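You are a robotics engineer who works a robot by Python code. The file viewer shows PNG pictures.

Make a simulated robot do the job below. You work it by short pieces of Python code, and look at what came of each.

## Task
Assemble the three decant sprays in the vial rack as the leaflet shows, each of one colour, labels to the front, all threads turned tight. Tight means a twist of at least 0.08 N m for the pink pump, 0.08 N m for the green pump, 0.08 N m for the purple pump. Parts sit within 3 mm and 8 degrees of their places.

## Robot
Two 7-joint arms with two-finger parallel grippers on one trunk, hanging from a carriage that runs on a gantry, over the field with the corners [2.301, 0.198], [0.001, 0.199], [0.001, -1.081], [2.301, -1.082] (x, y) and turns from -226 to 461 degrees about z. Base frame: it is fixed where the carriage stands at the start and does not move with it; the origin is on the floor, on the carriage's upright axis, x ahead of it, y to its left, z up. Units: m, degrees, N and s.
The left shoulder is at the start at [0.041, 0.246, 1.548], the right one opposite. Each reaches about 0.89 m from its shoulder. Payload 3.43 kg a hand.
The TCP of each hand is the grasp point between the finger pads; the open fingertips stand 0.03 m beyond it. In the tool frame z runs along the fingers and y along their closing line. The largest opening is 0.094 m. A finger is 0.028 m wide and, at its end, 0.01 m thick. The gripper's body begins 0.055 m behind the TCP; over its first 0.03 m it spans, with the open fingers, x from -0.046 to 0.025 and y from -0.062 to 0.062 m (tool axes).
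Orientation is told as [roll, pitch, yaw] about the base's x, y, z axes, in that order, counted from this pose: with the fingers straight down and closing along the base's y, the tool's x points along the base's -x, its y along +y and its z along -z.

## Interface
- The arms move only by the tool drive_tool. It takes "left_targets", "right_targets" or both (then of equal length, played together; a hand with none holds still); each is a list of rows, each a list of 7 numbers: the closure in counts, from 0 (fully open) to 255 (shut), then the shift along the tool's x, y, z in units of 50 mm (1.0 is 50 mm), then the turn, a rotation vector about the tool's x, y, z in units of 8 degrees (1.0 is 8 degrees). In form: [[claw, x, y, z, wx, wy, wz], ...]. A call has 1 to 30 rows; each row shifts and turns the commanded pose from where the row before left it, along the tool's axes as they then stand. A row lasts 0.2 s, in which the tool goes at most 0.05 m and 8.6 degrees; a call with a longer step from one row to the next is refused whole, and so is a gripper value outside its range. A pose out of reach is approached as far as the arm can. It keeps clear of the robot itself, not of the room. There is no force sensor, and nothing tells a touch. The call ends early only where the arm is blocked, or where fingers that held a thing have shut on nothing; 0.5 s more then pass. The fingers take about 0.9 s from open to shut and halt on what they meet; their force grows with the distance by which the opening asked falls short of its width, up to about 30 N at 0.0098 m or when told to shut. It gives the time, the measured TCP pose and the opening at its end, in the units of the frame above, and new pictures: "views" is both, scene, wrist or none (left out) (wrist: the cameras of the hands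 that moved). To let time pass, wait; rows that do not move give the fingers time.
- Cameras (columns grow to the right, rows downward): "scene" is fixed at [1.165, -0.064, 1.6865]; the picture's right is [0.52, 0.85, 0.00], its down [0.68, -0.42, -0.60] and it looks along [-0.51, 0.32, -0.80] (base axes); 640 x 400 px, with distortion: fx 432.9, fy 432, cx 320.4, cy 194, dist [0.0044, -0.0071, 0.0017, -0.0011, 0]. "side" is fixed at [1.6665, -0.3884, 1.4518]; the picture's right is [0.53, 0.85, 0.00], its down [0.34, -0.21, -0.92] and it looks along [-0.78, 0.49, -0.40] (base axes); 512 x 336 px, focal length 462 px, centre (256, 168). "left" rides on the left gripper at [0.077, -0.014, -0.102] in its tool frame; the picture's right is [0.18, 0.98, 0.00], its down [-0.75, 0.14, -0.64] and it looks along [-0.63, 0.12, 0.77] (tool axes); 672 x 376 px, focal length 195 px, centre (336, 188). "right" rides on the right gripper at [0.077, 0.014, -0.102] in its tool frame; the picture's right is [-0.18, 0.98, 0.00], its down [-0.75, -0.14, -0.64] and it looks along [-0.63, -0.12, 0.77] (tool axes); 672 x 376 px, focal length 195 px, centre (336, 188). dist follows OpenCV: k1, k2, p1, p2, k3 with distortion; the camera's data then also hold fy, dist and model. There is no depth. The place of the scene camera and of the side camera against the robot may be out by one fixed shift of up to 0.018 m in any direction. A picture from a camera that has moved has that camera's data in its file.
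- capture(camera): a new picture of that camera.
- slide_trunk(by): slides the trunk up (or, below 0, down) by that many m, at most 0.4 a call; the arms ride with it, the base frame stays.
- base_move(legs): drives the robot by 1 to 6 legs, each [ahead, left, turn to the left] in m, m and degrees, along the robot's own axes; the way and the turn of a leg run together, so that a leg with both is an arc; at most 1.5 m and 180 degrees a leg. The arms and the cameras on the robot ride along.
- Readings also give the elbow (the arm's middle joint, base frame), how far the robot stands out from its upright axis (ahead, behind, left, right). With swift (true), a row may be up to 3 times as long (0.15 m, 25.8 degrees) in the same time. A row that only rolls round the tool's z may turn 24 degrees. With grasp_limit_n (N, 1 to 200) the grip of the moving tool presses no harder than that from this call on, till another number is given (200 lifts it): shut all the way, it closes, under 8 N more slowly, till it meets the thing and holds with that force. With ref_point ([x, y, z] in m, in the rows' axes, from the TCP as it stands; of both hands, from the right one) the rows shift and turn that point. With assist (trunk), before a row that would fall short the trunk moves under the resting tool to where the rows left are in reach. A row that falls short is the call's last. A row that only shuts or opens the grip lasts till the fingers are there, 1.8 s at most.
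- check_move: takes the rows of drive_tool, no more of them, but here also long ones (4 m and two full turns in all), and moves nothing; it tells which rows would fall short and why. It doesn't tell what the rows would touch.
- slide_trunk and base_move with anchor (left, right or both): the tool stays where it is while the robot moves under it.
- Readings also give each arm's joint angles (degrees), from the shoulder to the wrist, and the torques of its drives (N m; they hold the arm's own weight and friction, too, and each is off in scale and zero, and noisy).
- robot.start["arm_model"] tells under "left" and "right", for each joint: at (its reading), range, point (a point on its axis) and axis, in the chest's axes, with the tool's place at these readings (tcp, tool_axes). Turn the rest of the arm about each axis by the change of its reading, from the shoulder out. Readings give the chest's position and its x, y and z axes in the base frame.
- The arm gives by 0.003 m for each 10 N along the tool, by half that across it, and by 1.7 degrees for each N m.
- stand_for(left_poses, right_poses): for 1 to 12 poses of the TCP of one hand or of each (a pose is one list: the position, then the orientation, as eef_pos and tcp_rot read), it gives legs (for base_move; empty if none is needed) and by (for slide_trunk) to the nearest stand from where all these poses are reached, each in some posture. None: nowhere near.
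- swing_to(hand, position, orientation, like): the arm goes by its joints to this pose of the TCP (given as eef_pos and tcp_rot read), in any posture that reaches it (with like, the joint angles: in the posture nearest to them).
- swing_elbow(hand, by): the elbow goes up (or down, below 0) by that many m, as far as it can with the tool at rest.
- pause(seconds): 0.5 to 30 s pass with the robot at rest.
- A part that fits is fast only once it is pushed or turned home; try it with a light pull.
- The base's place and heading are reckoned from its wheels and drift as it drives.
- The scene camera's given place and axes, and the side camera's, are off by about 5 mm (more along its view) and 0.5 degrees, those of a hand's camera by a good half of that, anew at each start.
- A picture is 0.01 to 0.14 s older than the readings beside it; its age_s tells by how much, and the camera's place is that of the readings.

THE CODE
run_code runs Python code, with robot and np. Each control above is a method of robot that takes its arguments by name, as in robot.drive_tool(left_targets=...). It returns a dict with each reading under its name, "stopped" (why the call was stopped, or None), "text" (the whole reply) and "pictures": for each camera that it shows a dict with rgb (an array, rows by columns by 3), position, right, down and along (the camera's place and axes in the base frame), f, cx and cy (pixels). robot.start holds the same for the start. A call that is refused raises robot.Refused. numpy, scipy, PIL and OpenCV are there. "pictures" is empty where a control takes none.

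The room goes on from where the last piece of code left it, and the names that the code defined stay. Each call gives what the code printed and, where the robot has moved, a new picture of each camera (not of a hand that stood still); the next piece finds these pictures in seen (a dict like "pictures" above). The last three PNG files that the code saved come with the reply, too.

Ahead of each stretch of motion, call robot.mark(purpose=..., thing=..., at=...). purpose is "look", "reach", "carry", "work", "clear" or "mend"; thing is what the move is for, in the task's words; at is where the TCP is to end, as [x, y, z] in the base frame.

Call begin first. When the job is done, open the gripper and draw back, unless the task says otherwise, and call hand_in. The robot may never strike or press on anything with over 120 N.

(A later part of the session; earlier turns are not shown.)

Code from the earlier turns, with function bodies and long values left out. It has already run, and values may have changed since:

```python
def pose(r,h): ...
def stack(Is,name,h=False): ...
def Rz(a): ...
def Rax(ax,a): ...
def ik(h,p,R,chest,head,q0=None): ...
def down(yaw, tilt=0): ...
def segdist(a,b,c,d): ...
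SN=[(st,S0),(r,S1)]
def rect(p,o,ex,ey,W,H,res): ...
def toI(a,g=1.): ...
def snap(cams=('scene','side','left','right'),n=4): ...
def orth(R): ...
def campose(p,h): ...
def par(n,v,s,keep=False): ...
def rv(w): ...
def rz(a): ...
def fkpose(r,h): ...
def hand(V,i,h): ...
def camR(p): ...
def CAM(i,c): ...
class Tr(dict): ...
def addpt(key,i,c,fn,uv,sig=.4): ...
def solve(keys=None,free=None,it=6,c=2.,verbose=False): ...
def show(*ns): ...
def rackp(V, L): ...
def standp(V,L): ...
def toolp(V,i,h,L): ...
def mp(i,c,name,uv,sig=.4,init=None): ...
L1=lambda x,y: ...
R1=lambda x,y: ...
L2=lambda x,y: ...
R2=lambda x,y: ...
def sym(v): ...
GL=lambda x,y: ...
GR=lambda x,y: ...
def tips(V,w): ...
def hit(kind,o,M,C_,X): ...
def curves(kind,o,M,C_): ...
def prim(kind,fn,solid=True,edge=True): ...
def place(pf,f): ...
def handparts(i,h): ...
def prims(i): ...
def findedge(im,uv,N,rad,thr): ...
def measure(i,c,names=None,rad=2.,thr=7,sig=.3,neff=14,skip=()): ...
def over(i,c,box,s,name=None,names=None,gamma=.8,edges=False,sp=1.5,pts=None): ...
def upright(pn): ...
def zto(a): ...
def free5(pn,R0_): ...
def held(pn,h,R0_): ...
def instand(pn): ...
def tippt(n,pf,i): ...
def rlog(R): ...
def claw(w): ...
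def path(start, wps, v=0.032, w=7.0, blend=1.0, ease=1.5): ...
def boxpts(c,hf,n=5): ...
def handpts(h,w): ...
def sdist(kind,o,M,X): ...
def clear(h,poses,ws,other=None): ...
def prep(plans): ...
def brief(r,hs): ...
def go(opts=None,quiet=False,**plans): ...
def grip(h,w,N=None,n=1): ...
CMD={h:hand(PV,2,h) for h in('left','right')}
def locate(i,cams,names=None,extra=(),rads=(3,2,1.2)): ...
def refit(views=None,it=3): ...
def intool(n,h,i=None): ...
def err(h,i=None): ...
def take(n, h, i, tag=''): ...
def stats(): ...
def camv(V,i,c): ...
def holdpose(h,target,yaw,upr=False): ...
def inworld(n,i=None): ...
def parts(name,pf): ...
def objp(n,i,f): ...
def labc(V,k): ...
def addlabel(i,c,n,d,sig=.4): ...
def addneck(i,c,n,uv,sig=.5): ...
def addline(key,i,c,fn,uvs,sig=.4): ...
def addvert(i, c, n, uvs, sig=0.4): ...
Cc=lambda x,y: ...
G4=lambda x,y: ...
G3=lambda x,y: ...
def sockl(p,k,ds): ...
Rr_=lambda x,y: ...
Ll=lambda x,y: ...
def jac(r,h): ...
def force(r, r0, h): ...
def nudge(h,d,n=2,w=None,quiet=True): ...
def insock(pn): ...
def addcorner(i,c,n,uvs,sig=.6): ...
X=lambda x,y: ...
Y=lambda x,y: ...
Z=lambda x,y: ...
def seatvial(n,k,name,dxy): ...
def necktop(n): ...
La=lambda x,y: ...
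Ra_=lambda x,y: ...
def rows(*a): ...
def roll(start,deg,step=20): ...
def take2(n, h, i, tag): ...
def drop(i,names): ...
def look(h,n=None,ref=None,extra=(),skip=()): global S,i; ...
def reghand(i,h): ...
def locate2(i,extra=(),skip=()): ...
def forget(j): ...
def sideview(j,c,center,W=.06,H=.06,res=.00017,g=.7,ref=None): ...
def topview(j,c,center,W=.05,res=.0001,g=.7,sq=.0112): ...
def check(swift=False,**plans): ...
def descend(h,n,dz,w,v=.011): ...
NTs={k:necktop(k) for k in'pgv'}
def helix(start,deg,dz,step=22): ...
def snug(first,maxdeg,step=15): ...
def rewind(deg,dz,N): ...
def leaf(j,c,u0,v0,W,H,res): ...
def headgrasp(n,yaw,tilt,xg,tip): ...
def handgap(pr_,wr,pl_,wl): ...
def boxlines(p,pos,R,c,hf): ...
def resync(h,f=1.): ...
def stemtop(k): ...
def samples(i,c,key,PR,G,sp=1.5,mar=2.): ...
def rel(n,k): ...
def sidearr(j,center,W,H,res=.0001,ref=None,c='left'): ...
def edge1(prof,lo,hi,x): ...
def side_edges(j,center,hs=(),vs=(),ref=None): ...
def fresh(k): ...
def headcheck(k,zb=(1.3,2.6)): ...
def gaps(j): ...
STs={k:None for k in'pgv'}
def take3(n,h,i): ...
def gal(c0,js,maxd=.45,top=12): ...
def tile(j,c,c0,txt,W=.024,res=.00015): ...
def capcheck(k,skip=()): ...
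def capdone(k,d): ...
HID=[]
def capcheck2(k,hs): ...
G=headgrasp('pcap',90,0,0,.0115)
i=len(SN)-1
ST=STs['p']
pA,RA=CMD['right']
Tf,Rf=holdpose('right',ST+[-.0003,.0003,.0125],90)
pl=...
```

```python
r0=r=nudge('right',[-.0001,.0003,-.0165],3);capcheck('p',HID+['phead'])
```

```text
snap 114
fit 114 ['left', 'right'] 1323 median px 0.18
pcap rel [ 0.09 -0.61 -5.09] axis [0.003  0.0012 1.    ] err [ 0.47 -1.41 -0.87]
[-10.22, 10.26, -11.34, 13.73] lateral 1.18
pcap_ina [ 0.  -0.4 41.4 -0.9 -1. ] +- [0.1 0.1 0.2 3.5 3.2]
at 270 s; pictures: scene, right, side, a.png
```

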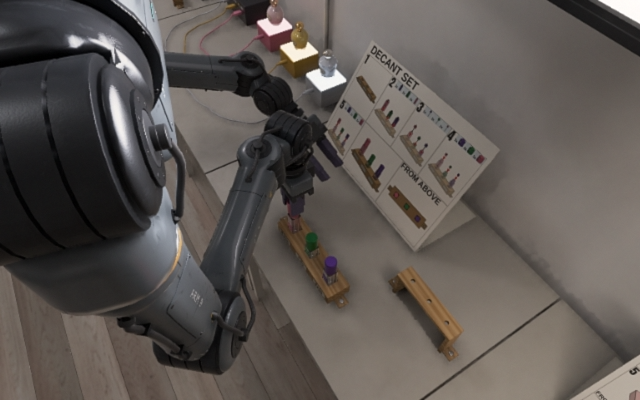

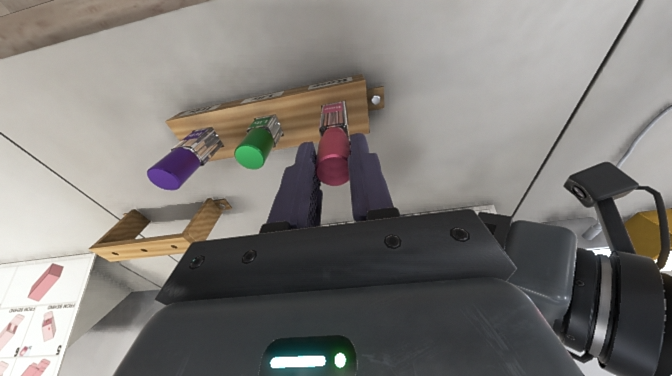

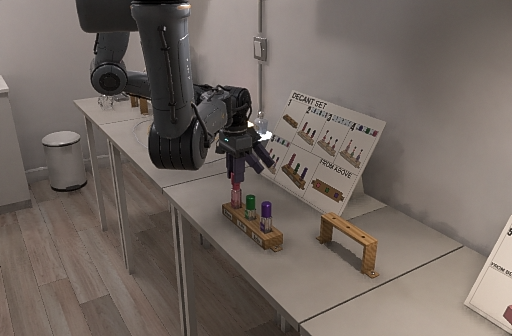

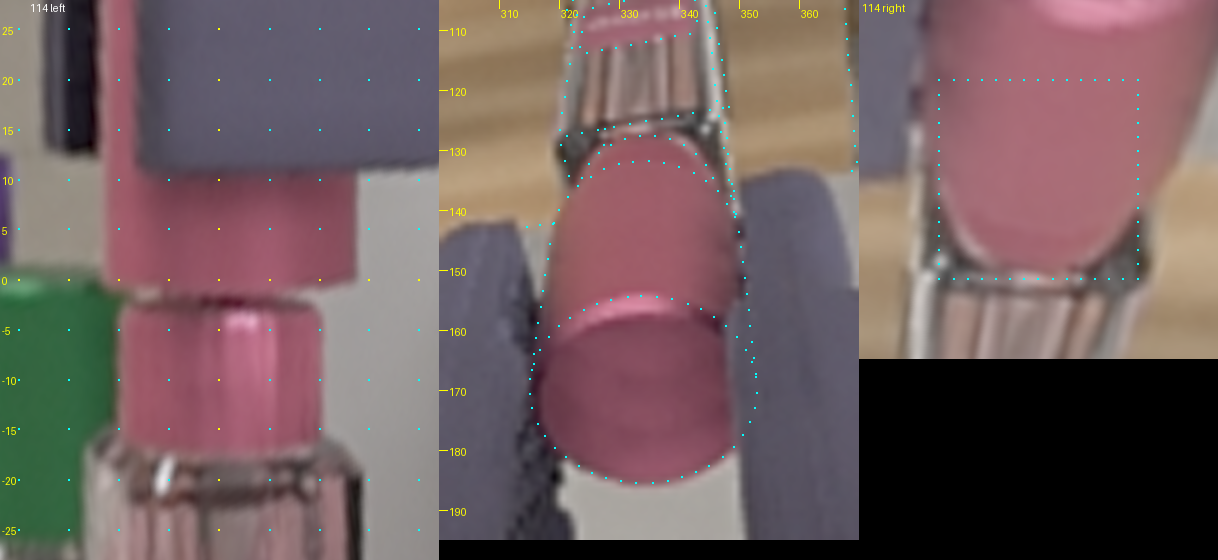

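```python
pA,RA=CMD['right']
robot.mark(purpose='work',thing='pink cap',at=(pA+[0,0,-.015]).tolist())
r=go(quiet=True,right=([(pA+[0,.001,-.0003],RA),(pA+[0,.0012,-.0012],RA),(pA+[0,.0012,-.0035],RA),(pA+[0,.0012,-.006],RA)],0));print(force(r,r0,'right'))
capcheck('p',HID+['phead','ppump'])
```

```text
[ 0.3 -0.2  1.7]
snap 115
fit 115 ['left', 'right'] 1288 median px 0.18
pcap rel [ -0.14   0.83 -11.67] axis [0.0029 0.     1.    ] err [ 0.26 -1.16 -1.57]
[-10.58, 9.95, -13.36, 12.45] lateral -0.14
pcap_ina [ 0.  -0.4 41.3 -1.2 -0.1] +- [0.1 0.1 0.2 3.5 3.1]
at 271 s; pictures: scene, right, side, a.png
```

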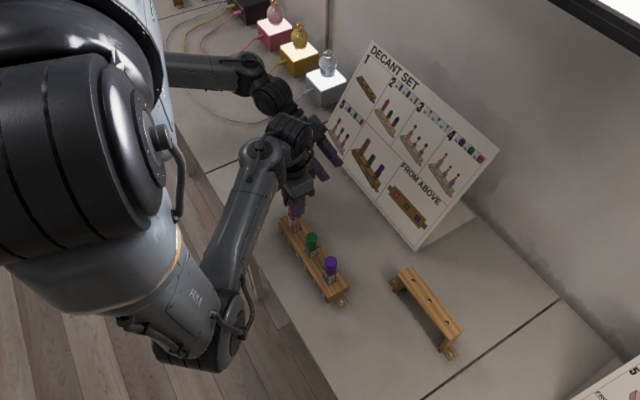

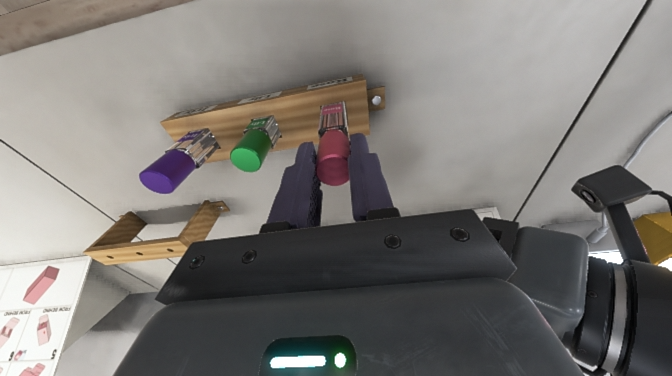

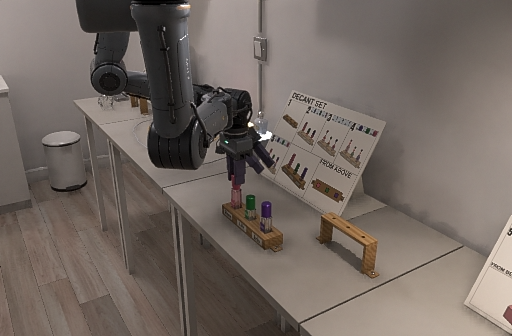

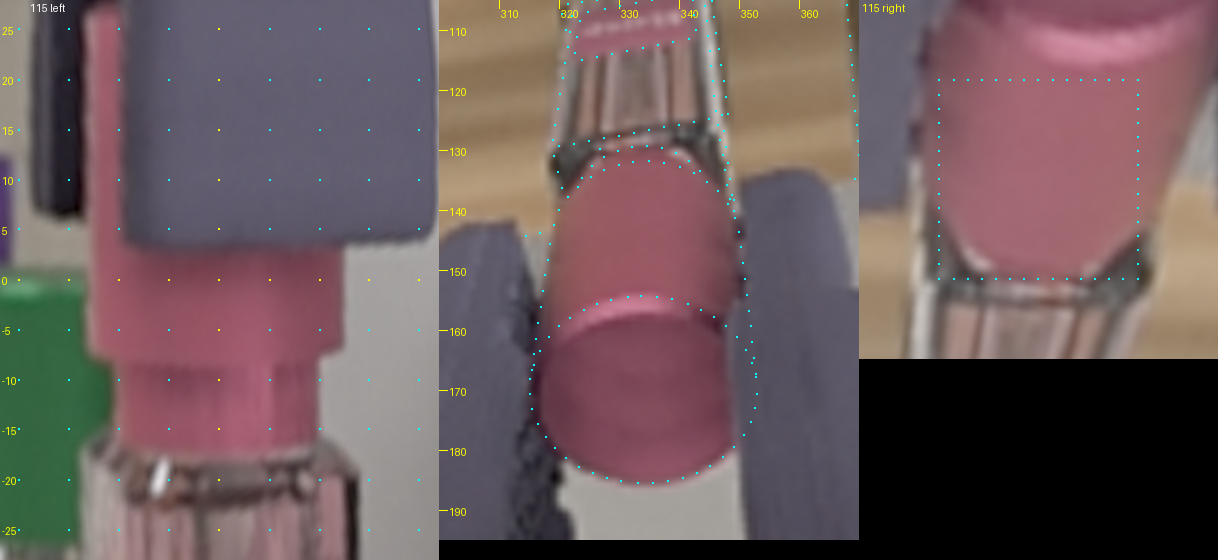

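```python
pA,RA=CMD['right']
r=go(quiet=True,right=([(pA+[0,-.0003,-.004],RA),(pA+[.0001,-.0006,-.008],RA),(pA+[.0003,-.0012,-.0118],RA),(pA+[.0005,-.0018,-.0146],RA)],0));print(force(r,r0,'right'))
capcheck('p',HID+['phead','ppump'])
print([side_edges(j,ST,vs=[(-4,5,-25,-18)],ref=64) for j in(113,i)])
```

```text
[ -1.3   1.4 -15.4]
snap 116
fit 116 ['left', 'right'] 1309 median px 0.2
pcap rel [  0.14   0.34 -20.72] axis [0.0036 0.     1.    ] err [0.12 0.24 4.  ]
pcap_ina [ 0.2 -0.3 41.3 -0.4 -1.6] +- [0.1 0.1 0.2 3.5 3.1]
[[-23.2], [-23.23]]
at 272 s; pictures: scene, right, side, a.png
```

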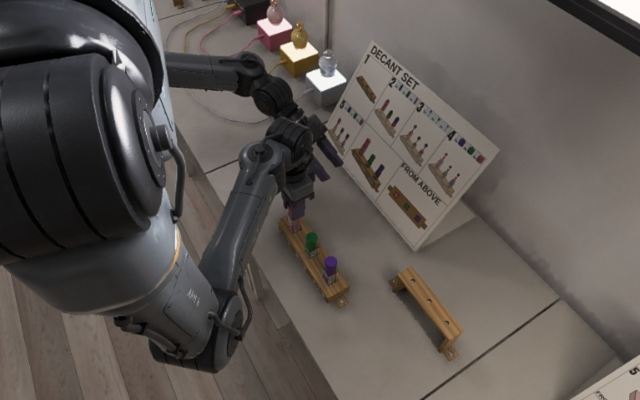

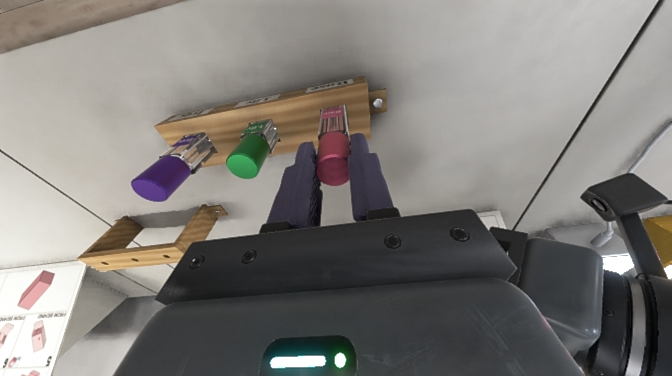

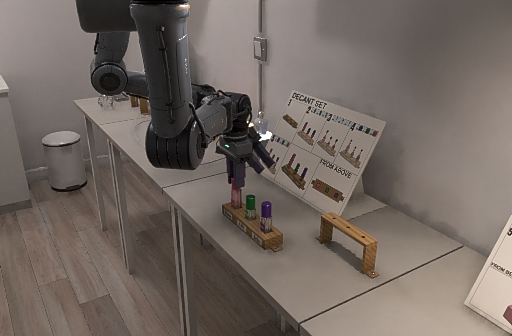

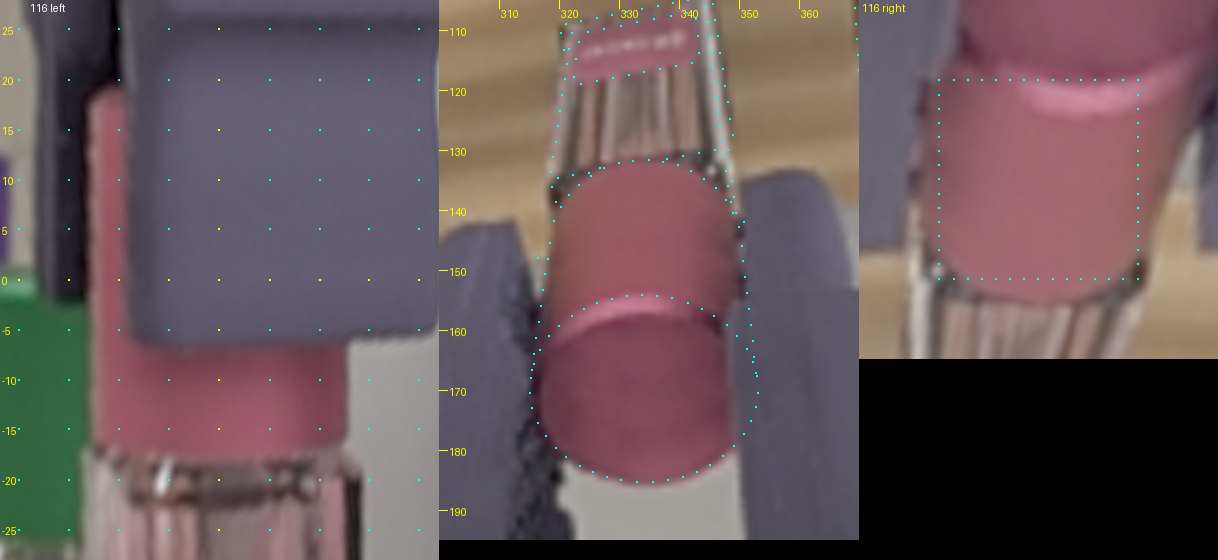

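```python
robot.mark(purpose='work',thing='pink cap (light pull to try the fit)',at=(CMD['right'][0]+[0,0,.0085]).tolist())
r=nudge('right',[-.0002,.0007,.0085],3);print(force(r,r0,'right'))
look('right','pcap',ST,skip=HID+['ppump','pvial','phead'])
stack([sideview(j,'left',ST-[0,0,.022],W=.04,H=.05,res=.0001,ref=80) for j in (113,116,i)],'a.png',True)
```

```text
[ 0.6 -2.3  2.4]
snap 117
fit 117 ['left', 'right'] 1298 median px 0.19
pcap rel [  0.33  -0.12 -19.93] axis [ 0.004  -0.0008  1.    ] err [ 0.53 -0.95 -3.71]
at 273 s; pictures: scene, side, a.png
```

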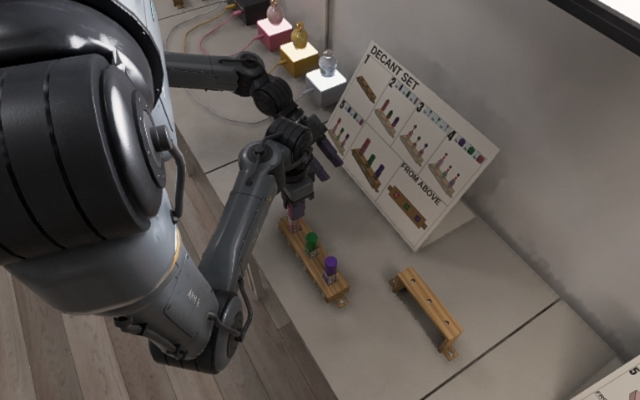

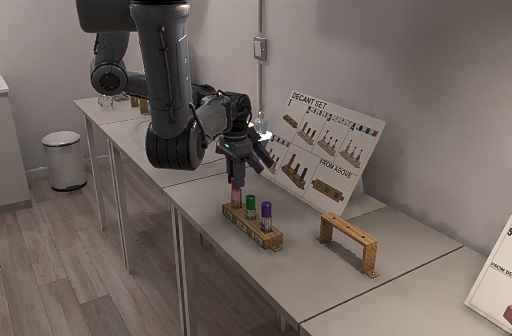

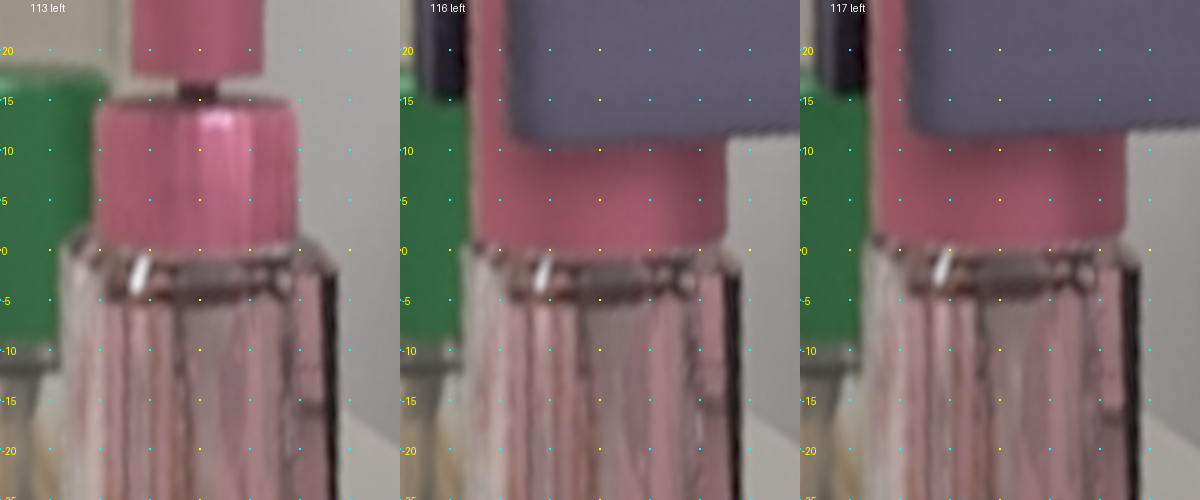

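```python
r=nudge('right',[-.0001,0,.002],1);print(force(r,r0,'right'))
look('right','pcap',ST,skip=HID+['ppump','pvial','phead'])
stack([sideview(j,'left',ST-[0,0,.022],W=.04,H=.05,res=.0001,ref=80) for j in (113,116,i)],'a.png',True)
```

```text
[ 0.9 -0.7  1.7]
snap 118
fit 118 ['left', 'right'] 1303 median px 0.19
pcap rel [  0.19   0.06 -17.02] axis [0.0018 0.0009 1.    ] err [ 0.4  -0.7  -2.81]
at 274 s; pictures: scene, right, side, a.png
```

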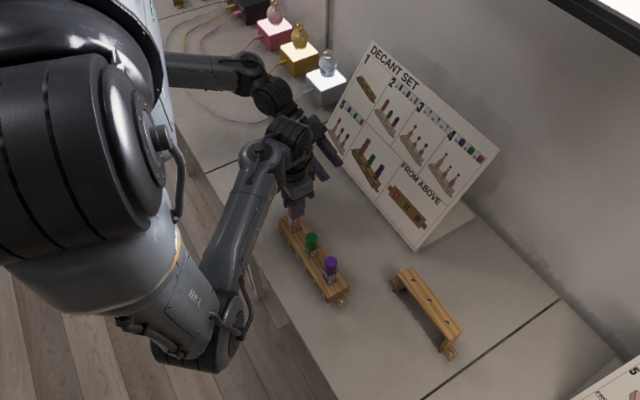

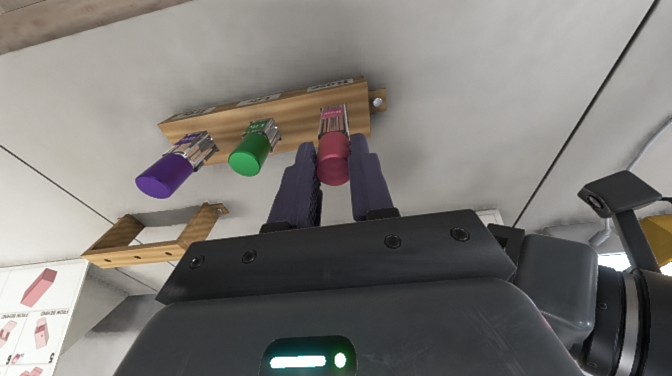

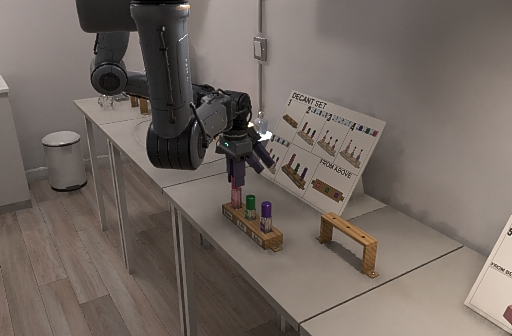

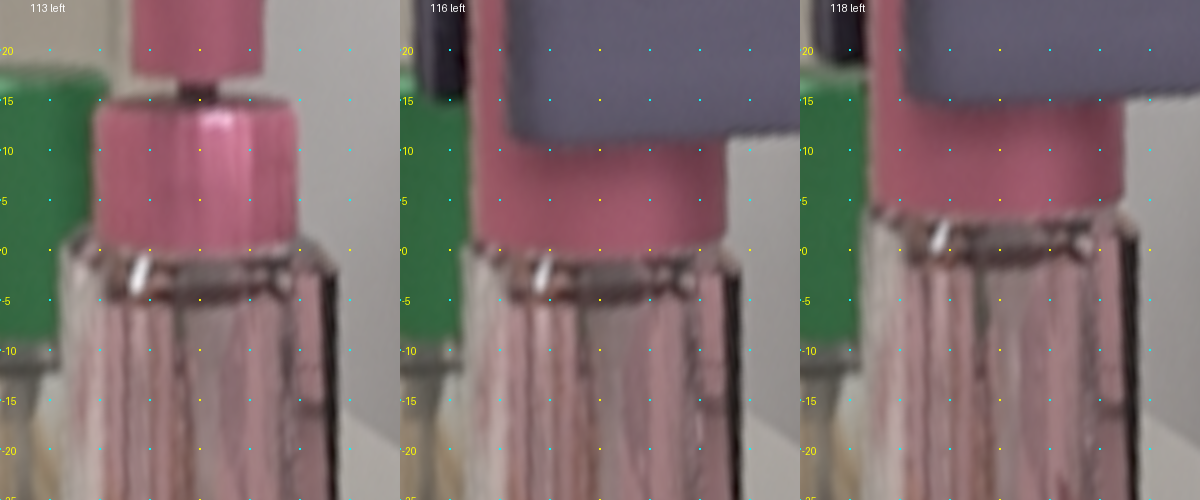

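```python
capdone('p',np.array([0,0,-.0055]))
stack([stack([sideview(j,'left',STs[k]-[0,0,.02],W=.04,H=.05,res=.000125,ref=80) for k in 'pgv'],None,True) for j in(92,i)],'a.png')
pA,RA=CMD['right'];pL,RL=CMD['left']
plr=path(CMD['right'],[(pA+[0,-.002,.04],RA,.02),(np.array([.70,.09,1.01]),down(90,22),.028)])
pll=path(CMD['left'],[(pL+[-.05,-.04,.08],down(22,42),.016)])
check(right=(plr,.08),left=(pll,.08))
```

```text
right t 275.1 pos [0.6858 0.1738 0.9266] [0.0, -0.1, 90.0] eef-cmd [ 0.3 -0.2 -1.8] fk-cmd [ 0.8 -0.3 -1.8] rot [0.03 0.   0.  ] w 0.0435 
   q [-0.3, 0.6, -62.0, 90.5, 20.2, -89.8, 27.3] tau [4.84, -8.14, 0.29, 8.16, -0.03, -0.13, 0.04] trunk 0.06
{"right joints allow a turn about the tool's z of": [110.0, -290.0]}
snap 119
fit 119 ['left', 'right'] 1324 median px 0.19
pcap rel [  0.24   0.17 -20.49] axis [-0.0046  0.003   1.    ] err [ 0.44 -0.53 -2.02]
rows 9 right clearance {'gcap': (14.6, 0), 'ghead': (23.4, 0)}
left clearance {'otherhand': (14.9, 0)}
every row is in reach
at 275 s; pictures: scene, right, side, a.png
```

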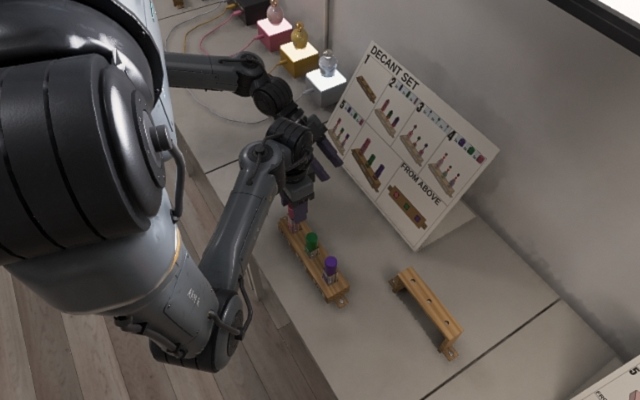

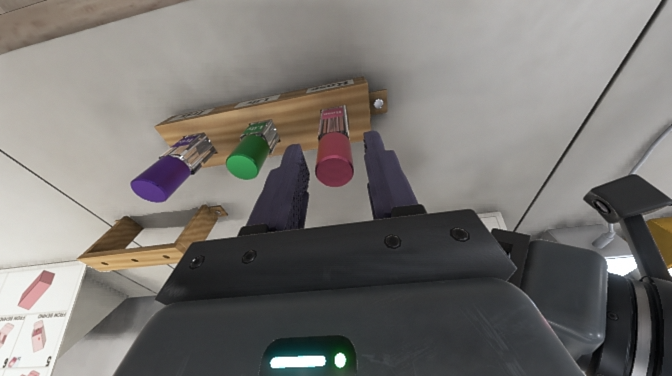

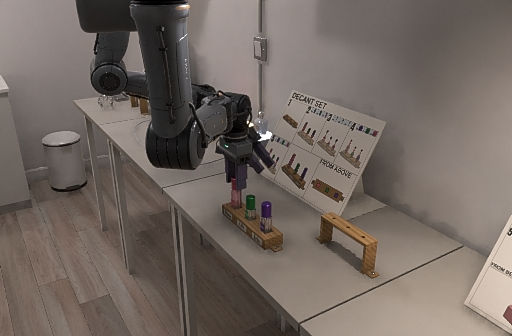

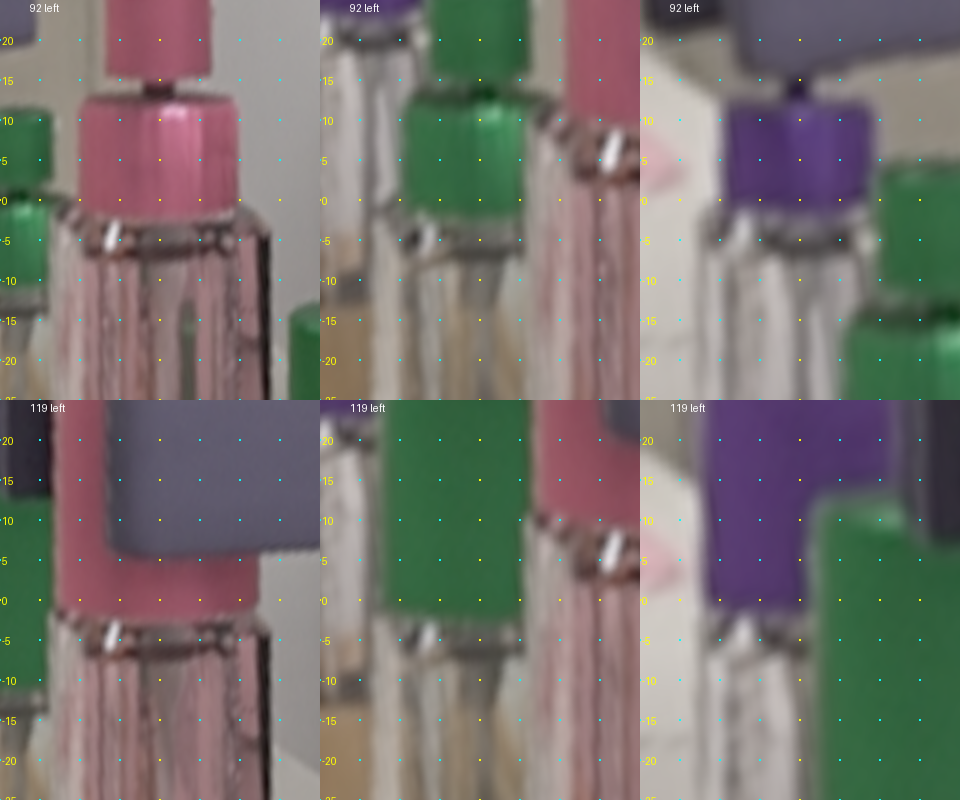

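```python
wr=[.044]*3+[.09]*(len(plr)-3);wl=[.044]*3+[.09]*(len(pll)-3)
if check(right=(plr,wr),left=(pll,wl)):
    robot.mark(purpose='clear',thing='the three finished decant sprays',at=plr[-1][0].tolist())
    r=go(right=(plr,wr),left=(pll,wl))
    look('right','pcap',ST,extra=['pcap1','gcap1','vcap1'],skip=HID)
    for k in 'pgv': print(k,np.round((inworld(k+'cap')[0]-NTs[k])*1000,1),inworld(k+'cap')[1])
    pc=CAM(i,'right')
    toI(rect(pc,np.array([.64,.162,.93]),(1,0,0),(0,0,-1),.24,.16,.0002),.8).save('a.png')
    over(i,'right',(200,110,400,230),6,sp=3,gamma=.8).save('b.png')
```

```text
rows 9 right clearance {'pcap': (8.8, 0), 'phead': (14.6, 0), 'ppump': (12.3, 0), 'pvial': (17.3, 0)}
left clearance {'otherhand': (21.9, 0)}
every row is in reach
right t 277.4 pos [0.7021 0.0883 1.0079] [0.3, -21.8, 90.0] eef-cmd [ 2.1 -1.7 -2.1] fk-cmd [ 1.6 -1.3 -1. ] rot [-0.2   0.28  0.11] w 0.0898 
   q [33.3, 15.8, -115.3, 118.2, 28.8, -94.1, 72.3] tau [6.3, -2.73, 5.28, 7.11, 0.35, -0.03, -0.12] trunk 0.06
left t 277.4 pos [0.5686 0.2564 0.9983] [0.2, -42.2, 21.8] eef-cmd [ 0.5  0.6 -0.1] fk-cmd [-0.   0.4 -1.2] rot [ 0.21 -0.13 -0.07] w 0.0905 
   q [-31.4, 18.5, 12.4, 117.9, -63.2, -28.2, 13.0] tau [0.42, 5.05, 3.56, 8.14, 0.12, 0.68, -0.01] trunk 0.06
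{"left joints allow a turn about the tool's z of": [200.0, -160.0], "right joints allow a turn about the tool's z of": [120.0, -310.0]}
snap 120
fit 120 ['left', 'right'] 909 median px 0.16
pcap rel [ -0.14  -0.03 -19.8 ] axis [-0.0059  0.0026  1.    ] err [ 1.52 -1.78 -1.88]
p [ 0.3 -0.7 -8. ] [-0.0059  0.0026  1.    ]
g [-0.2 -0.6 -7.7] [-0.002  -0.0074  1.    ]
v [ 0.4 -0.2 -7.9] [-0.0081 -0.004   1.    ]
at 277 s; pictures: scene, right, left, side, a.png, b.png
```

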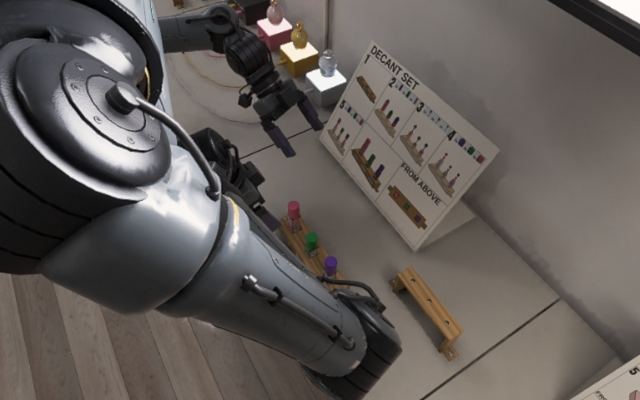

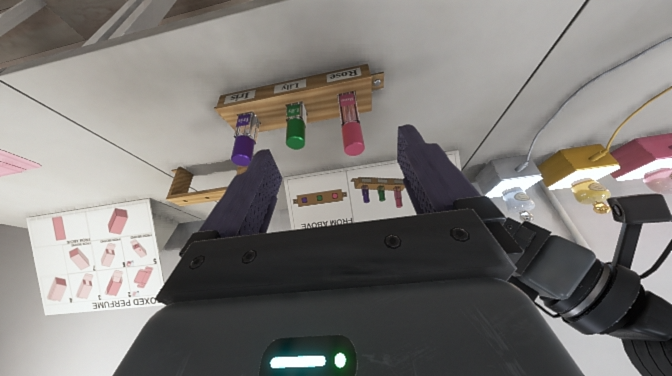

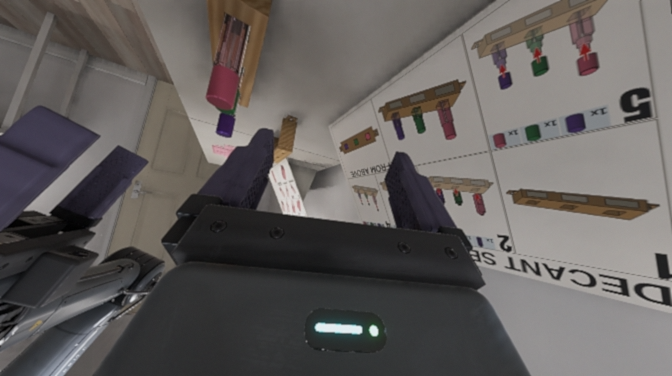

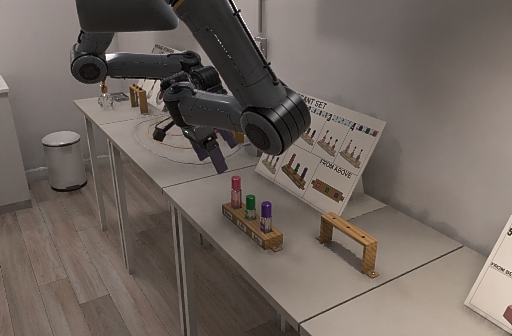

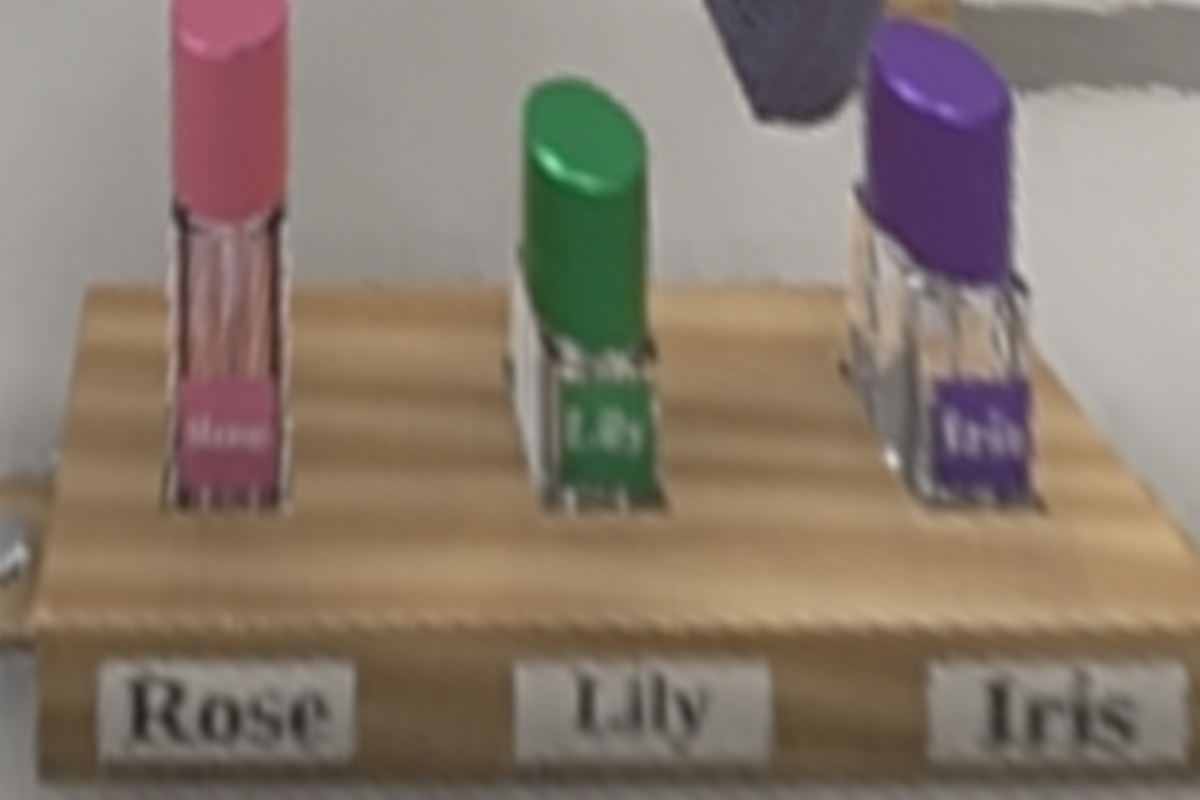

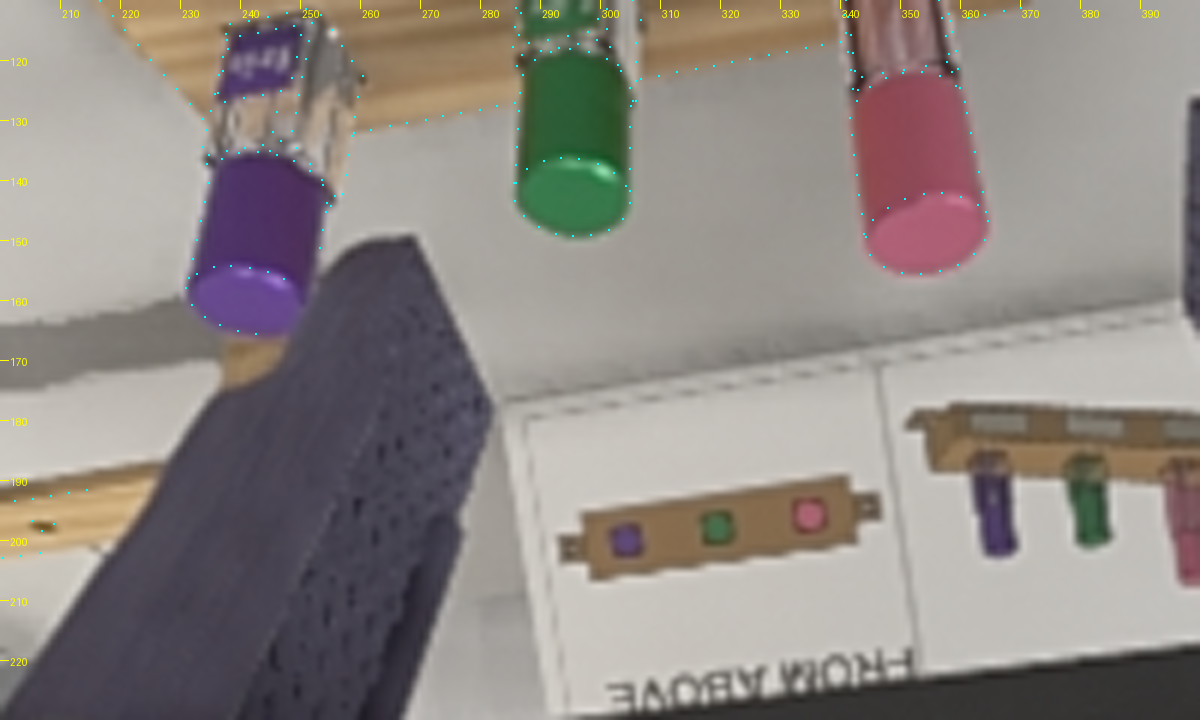

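Request:
hand_in()

```text
Handed in.
```

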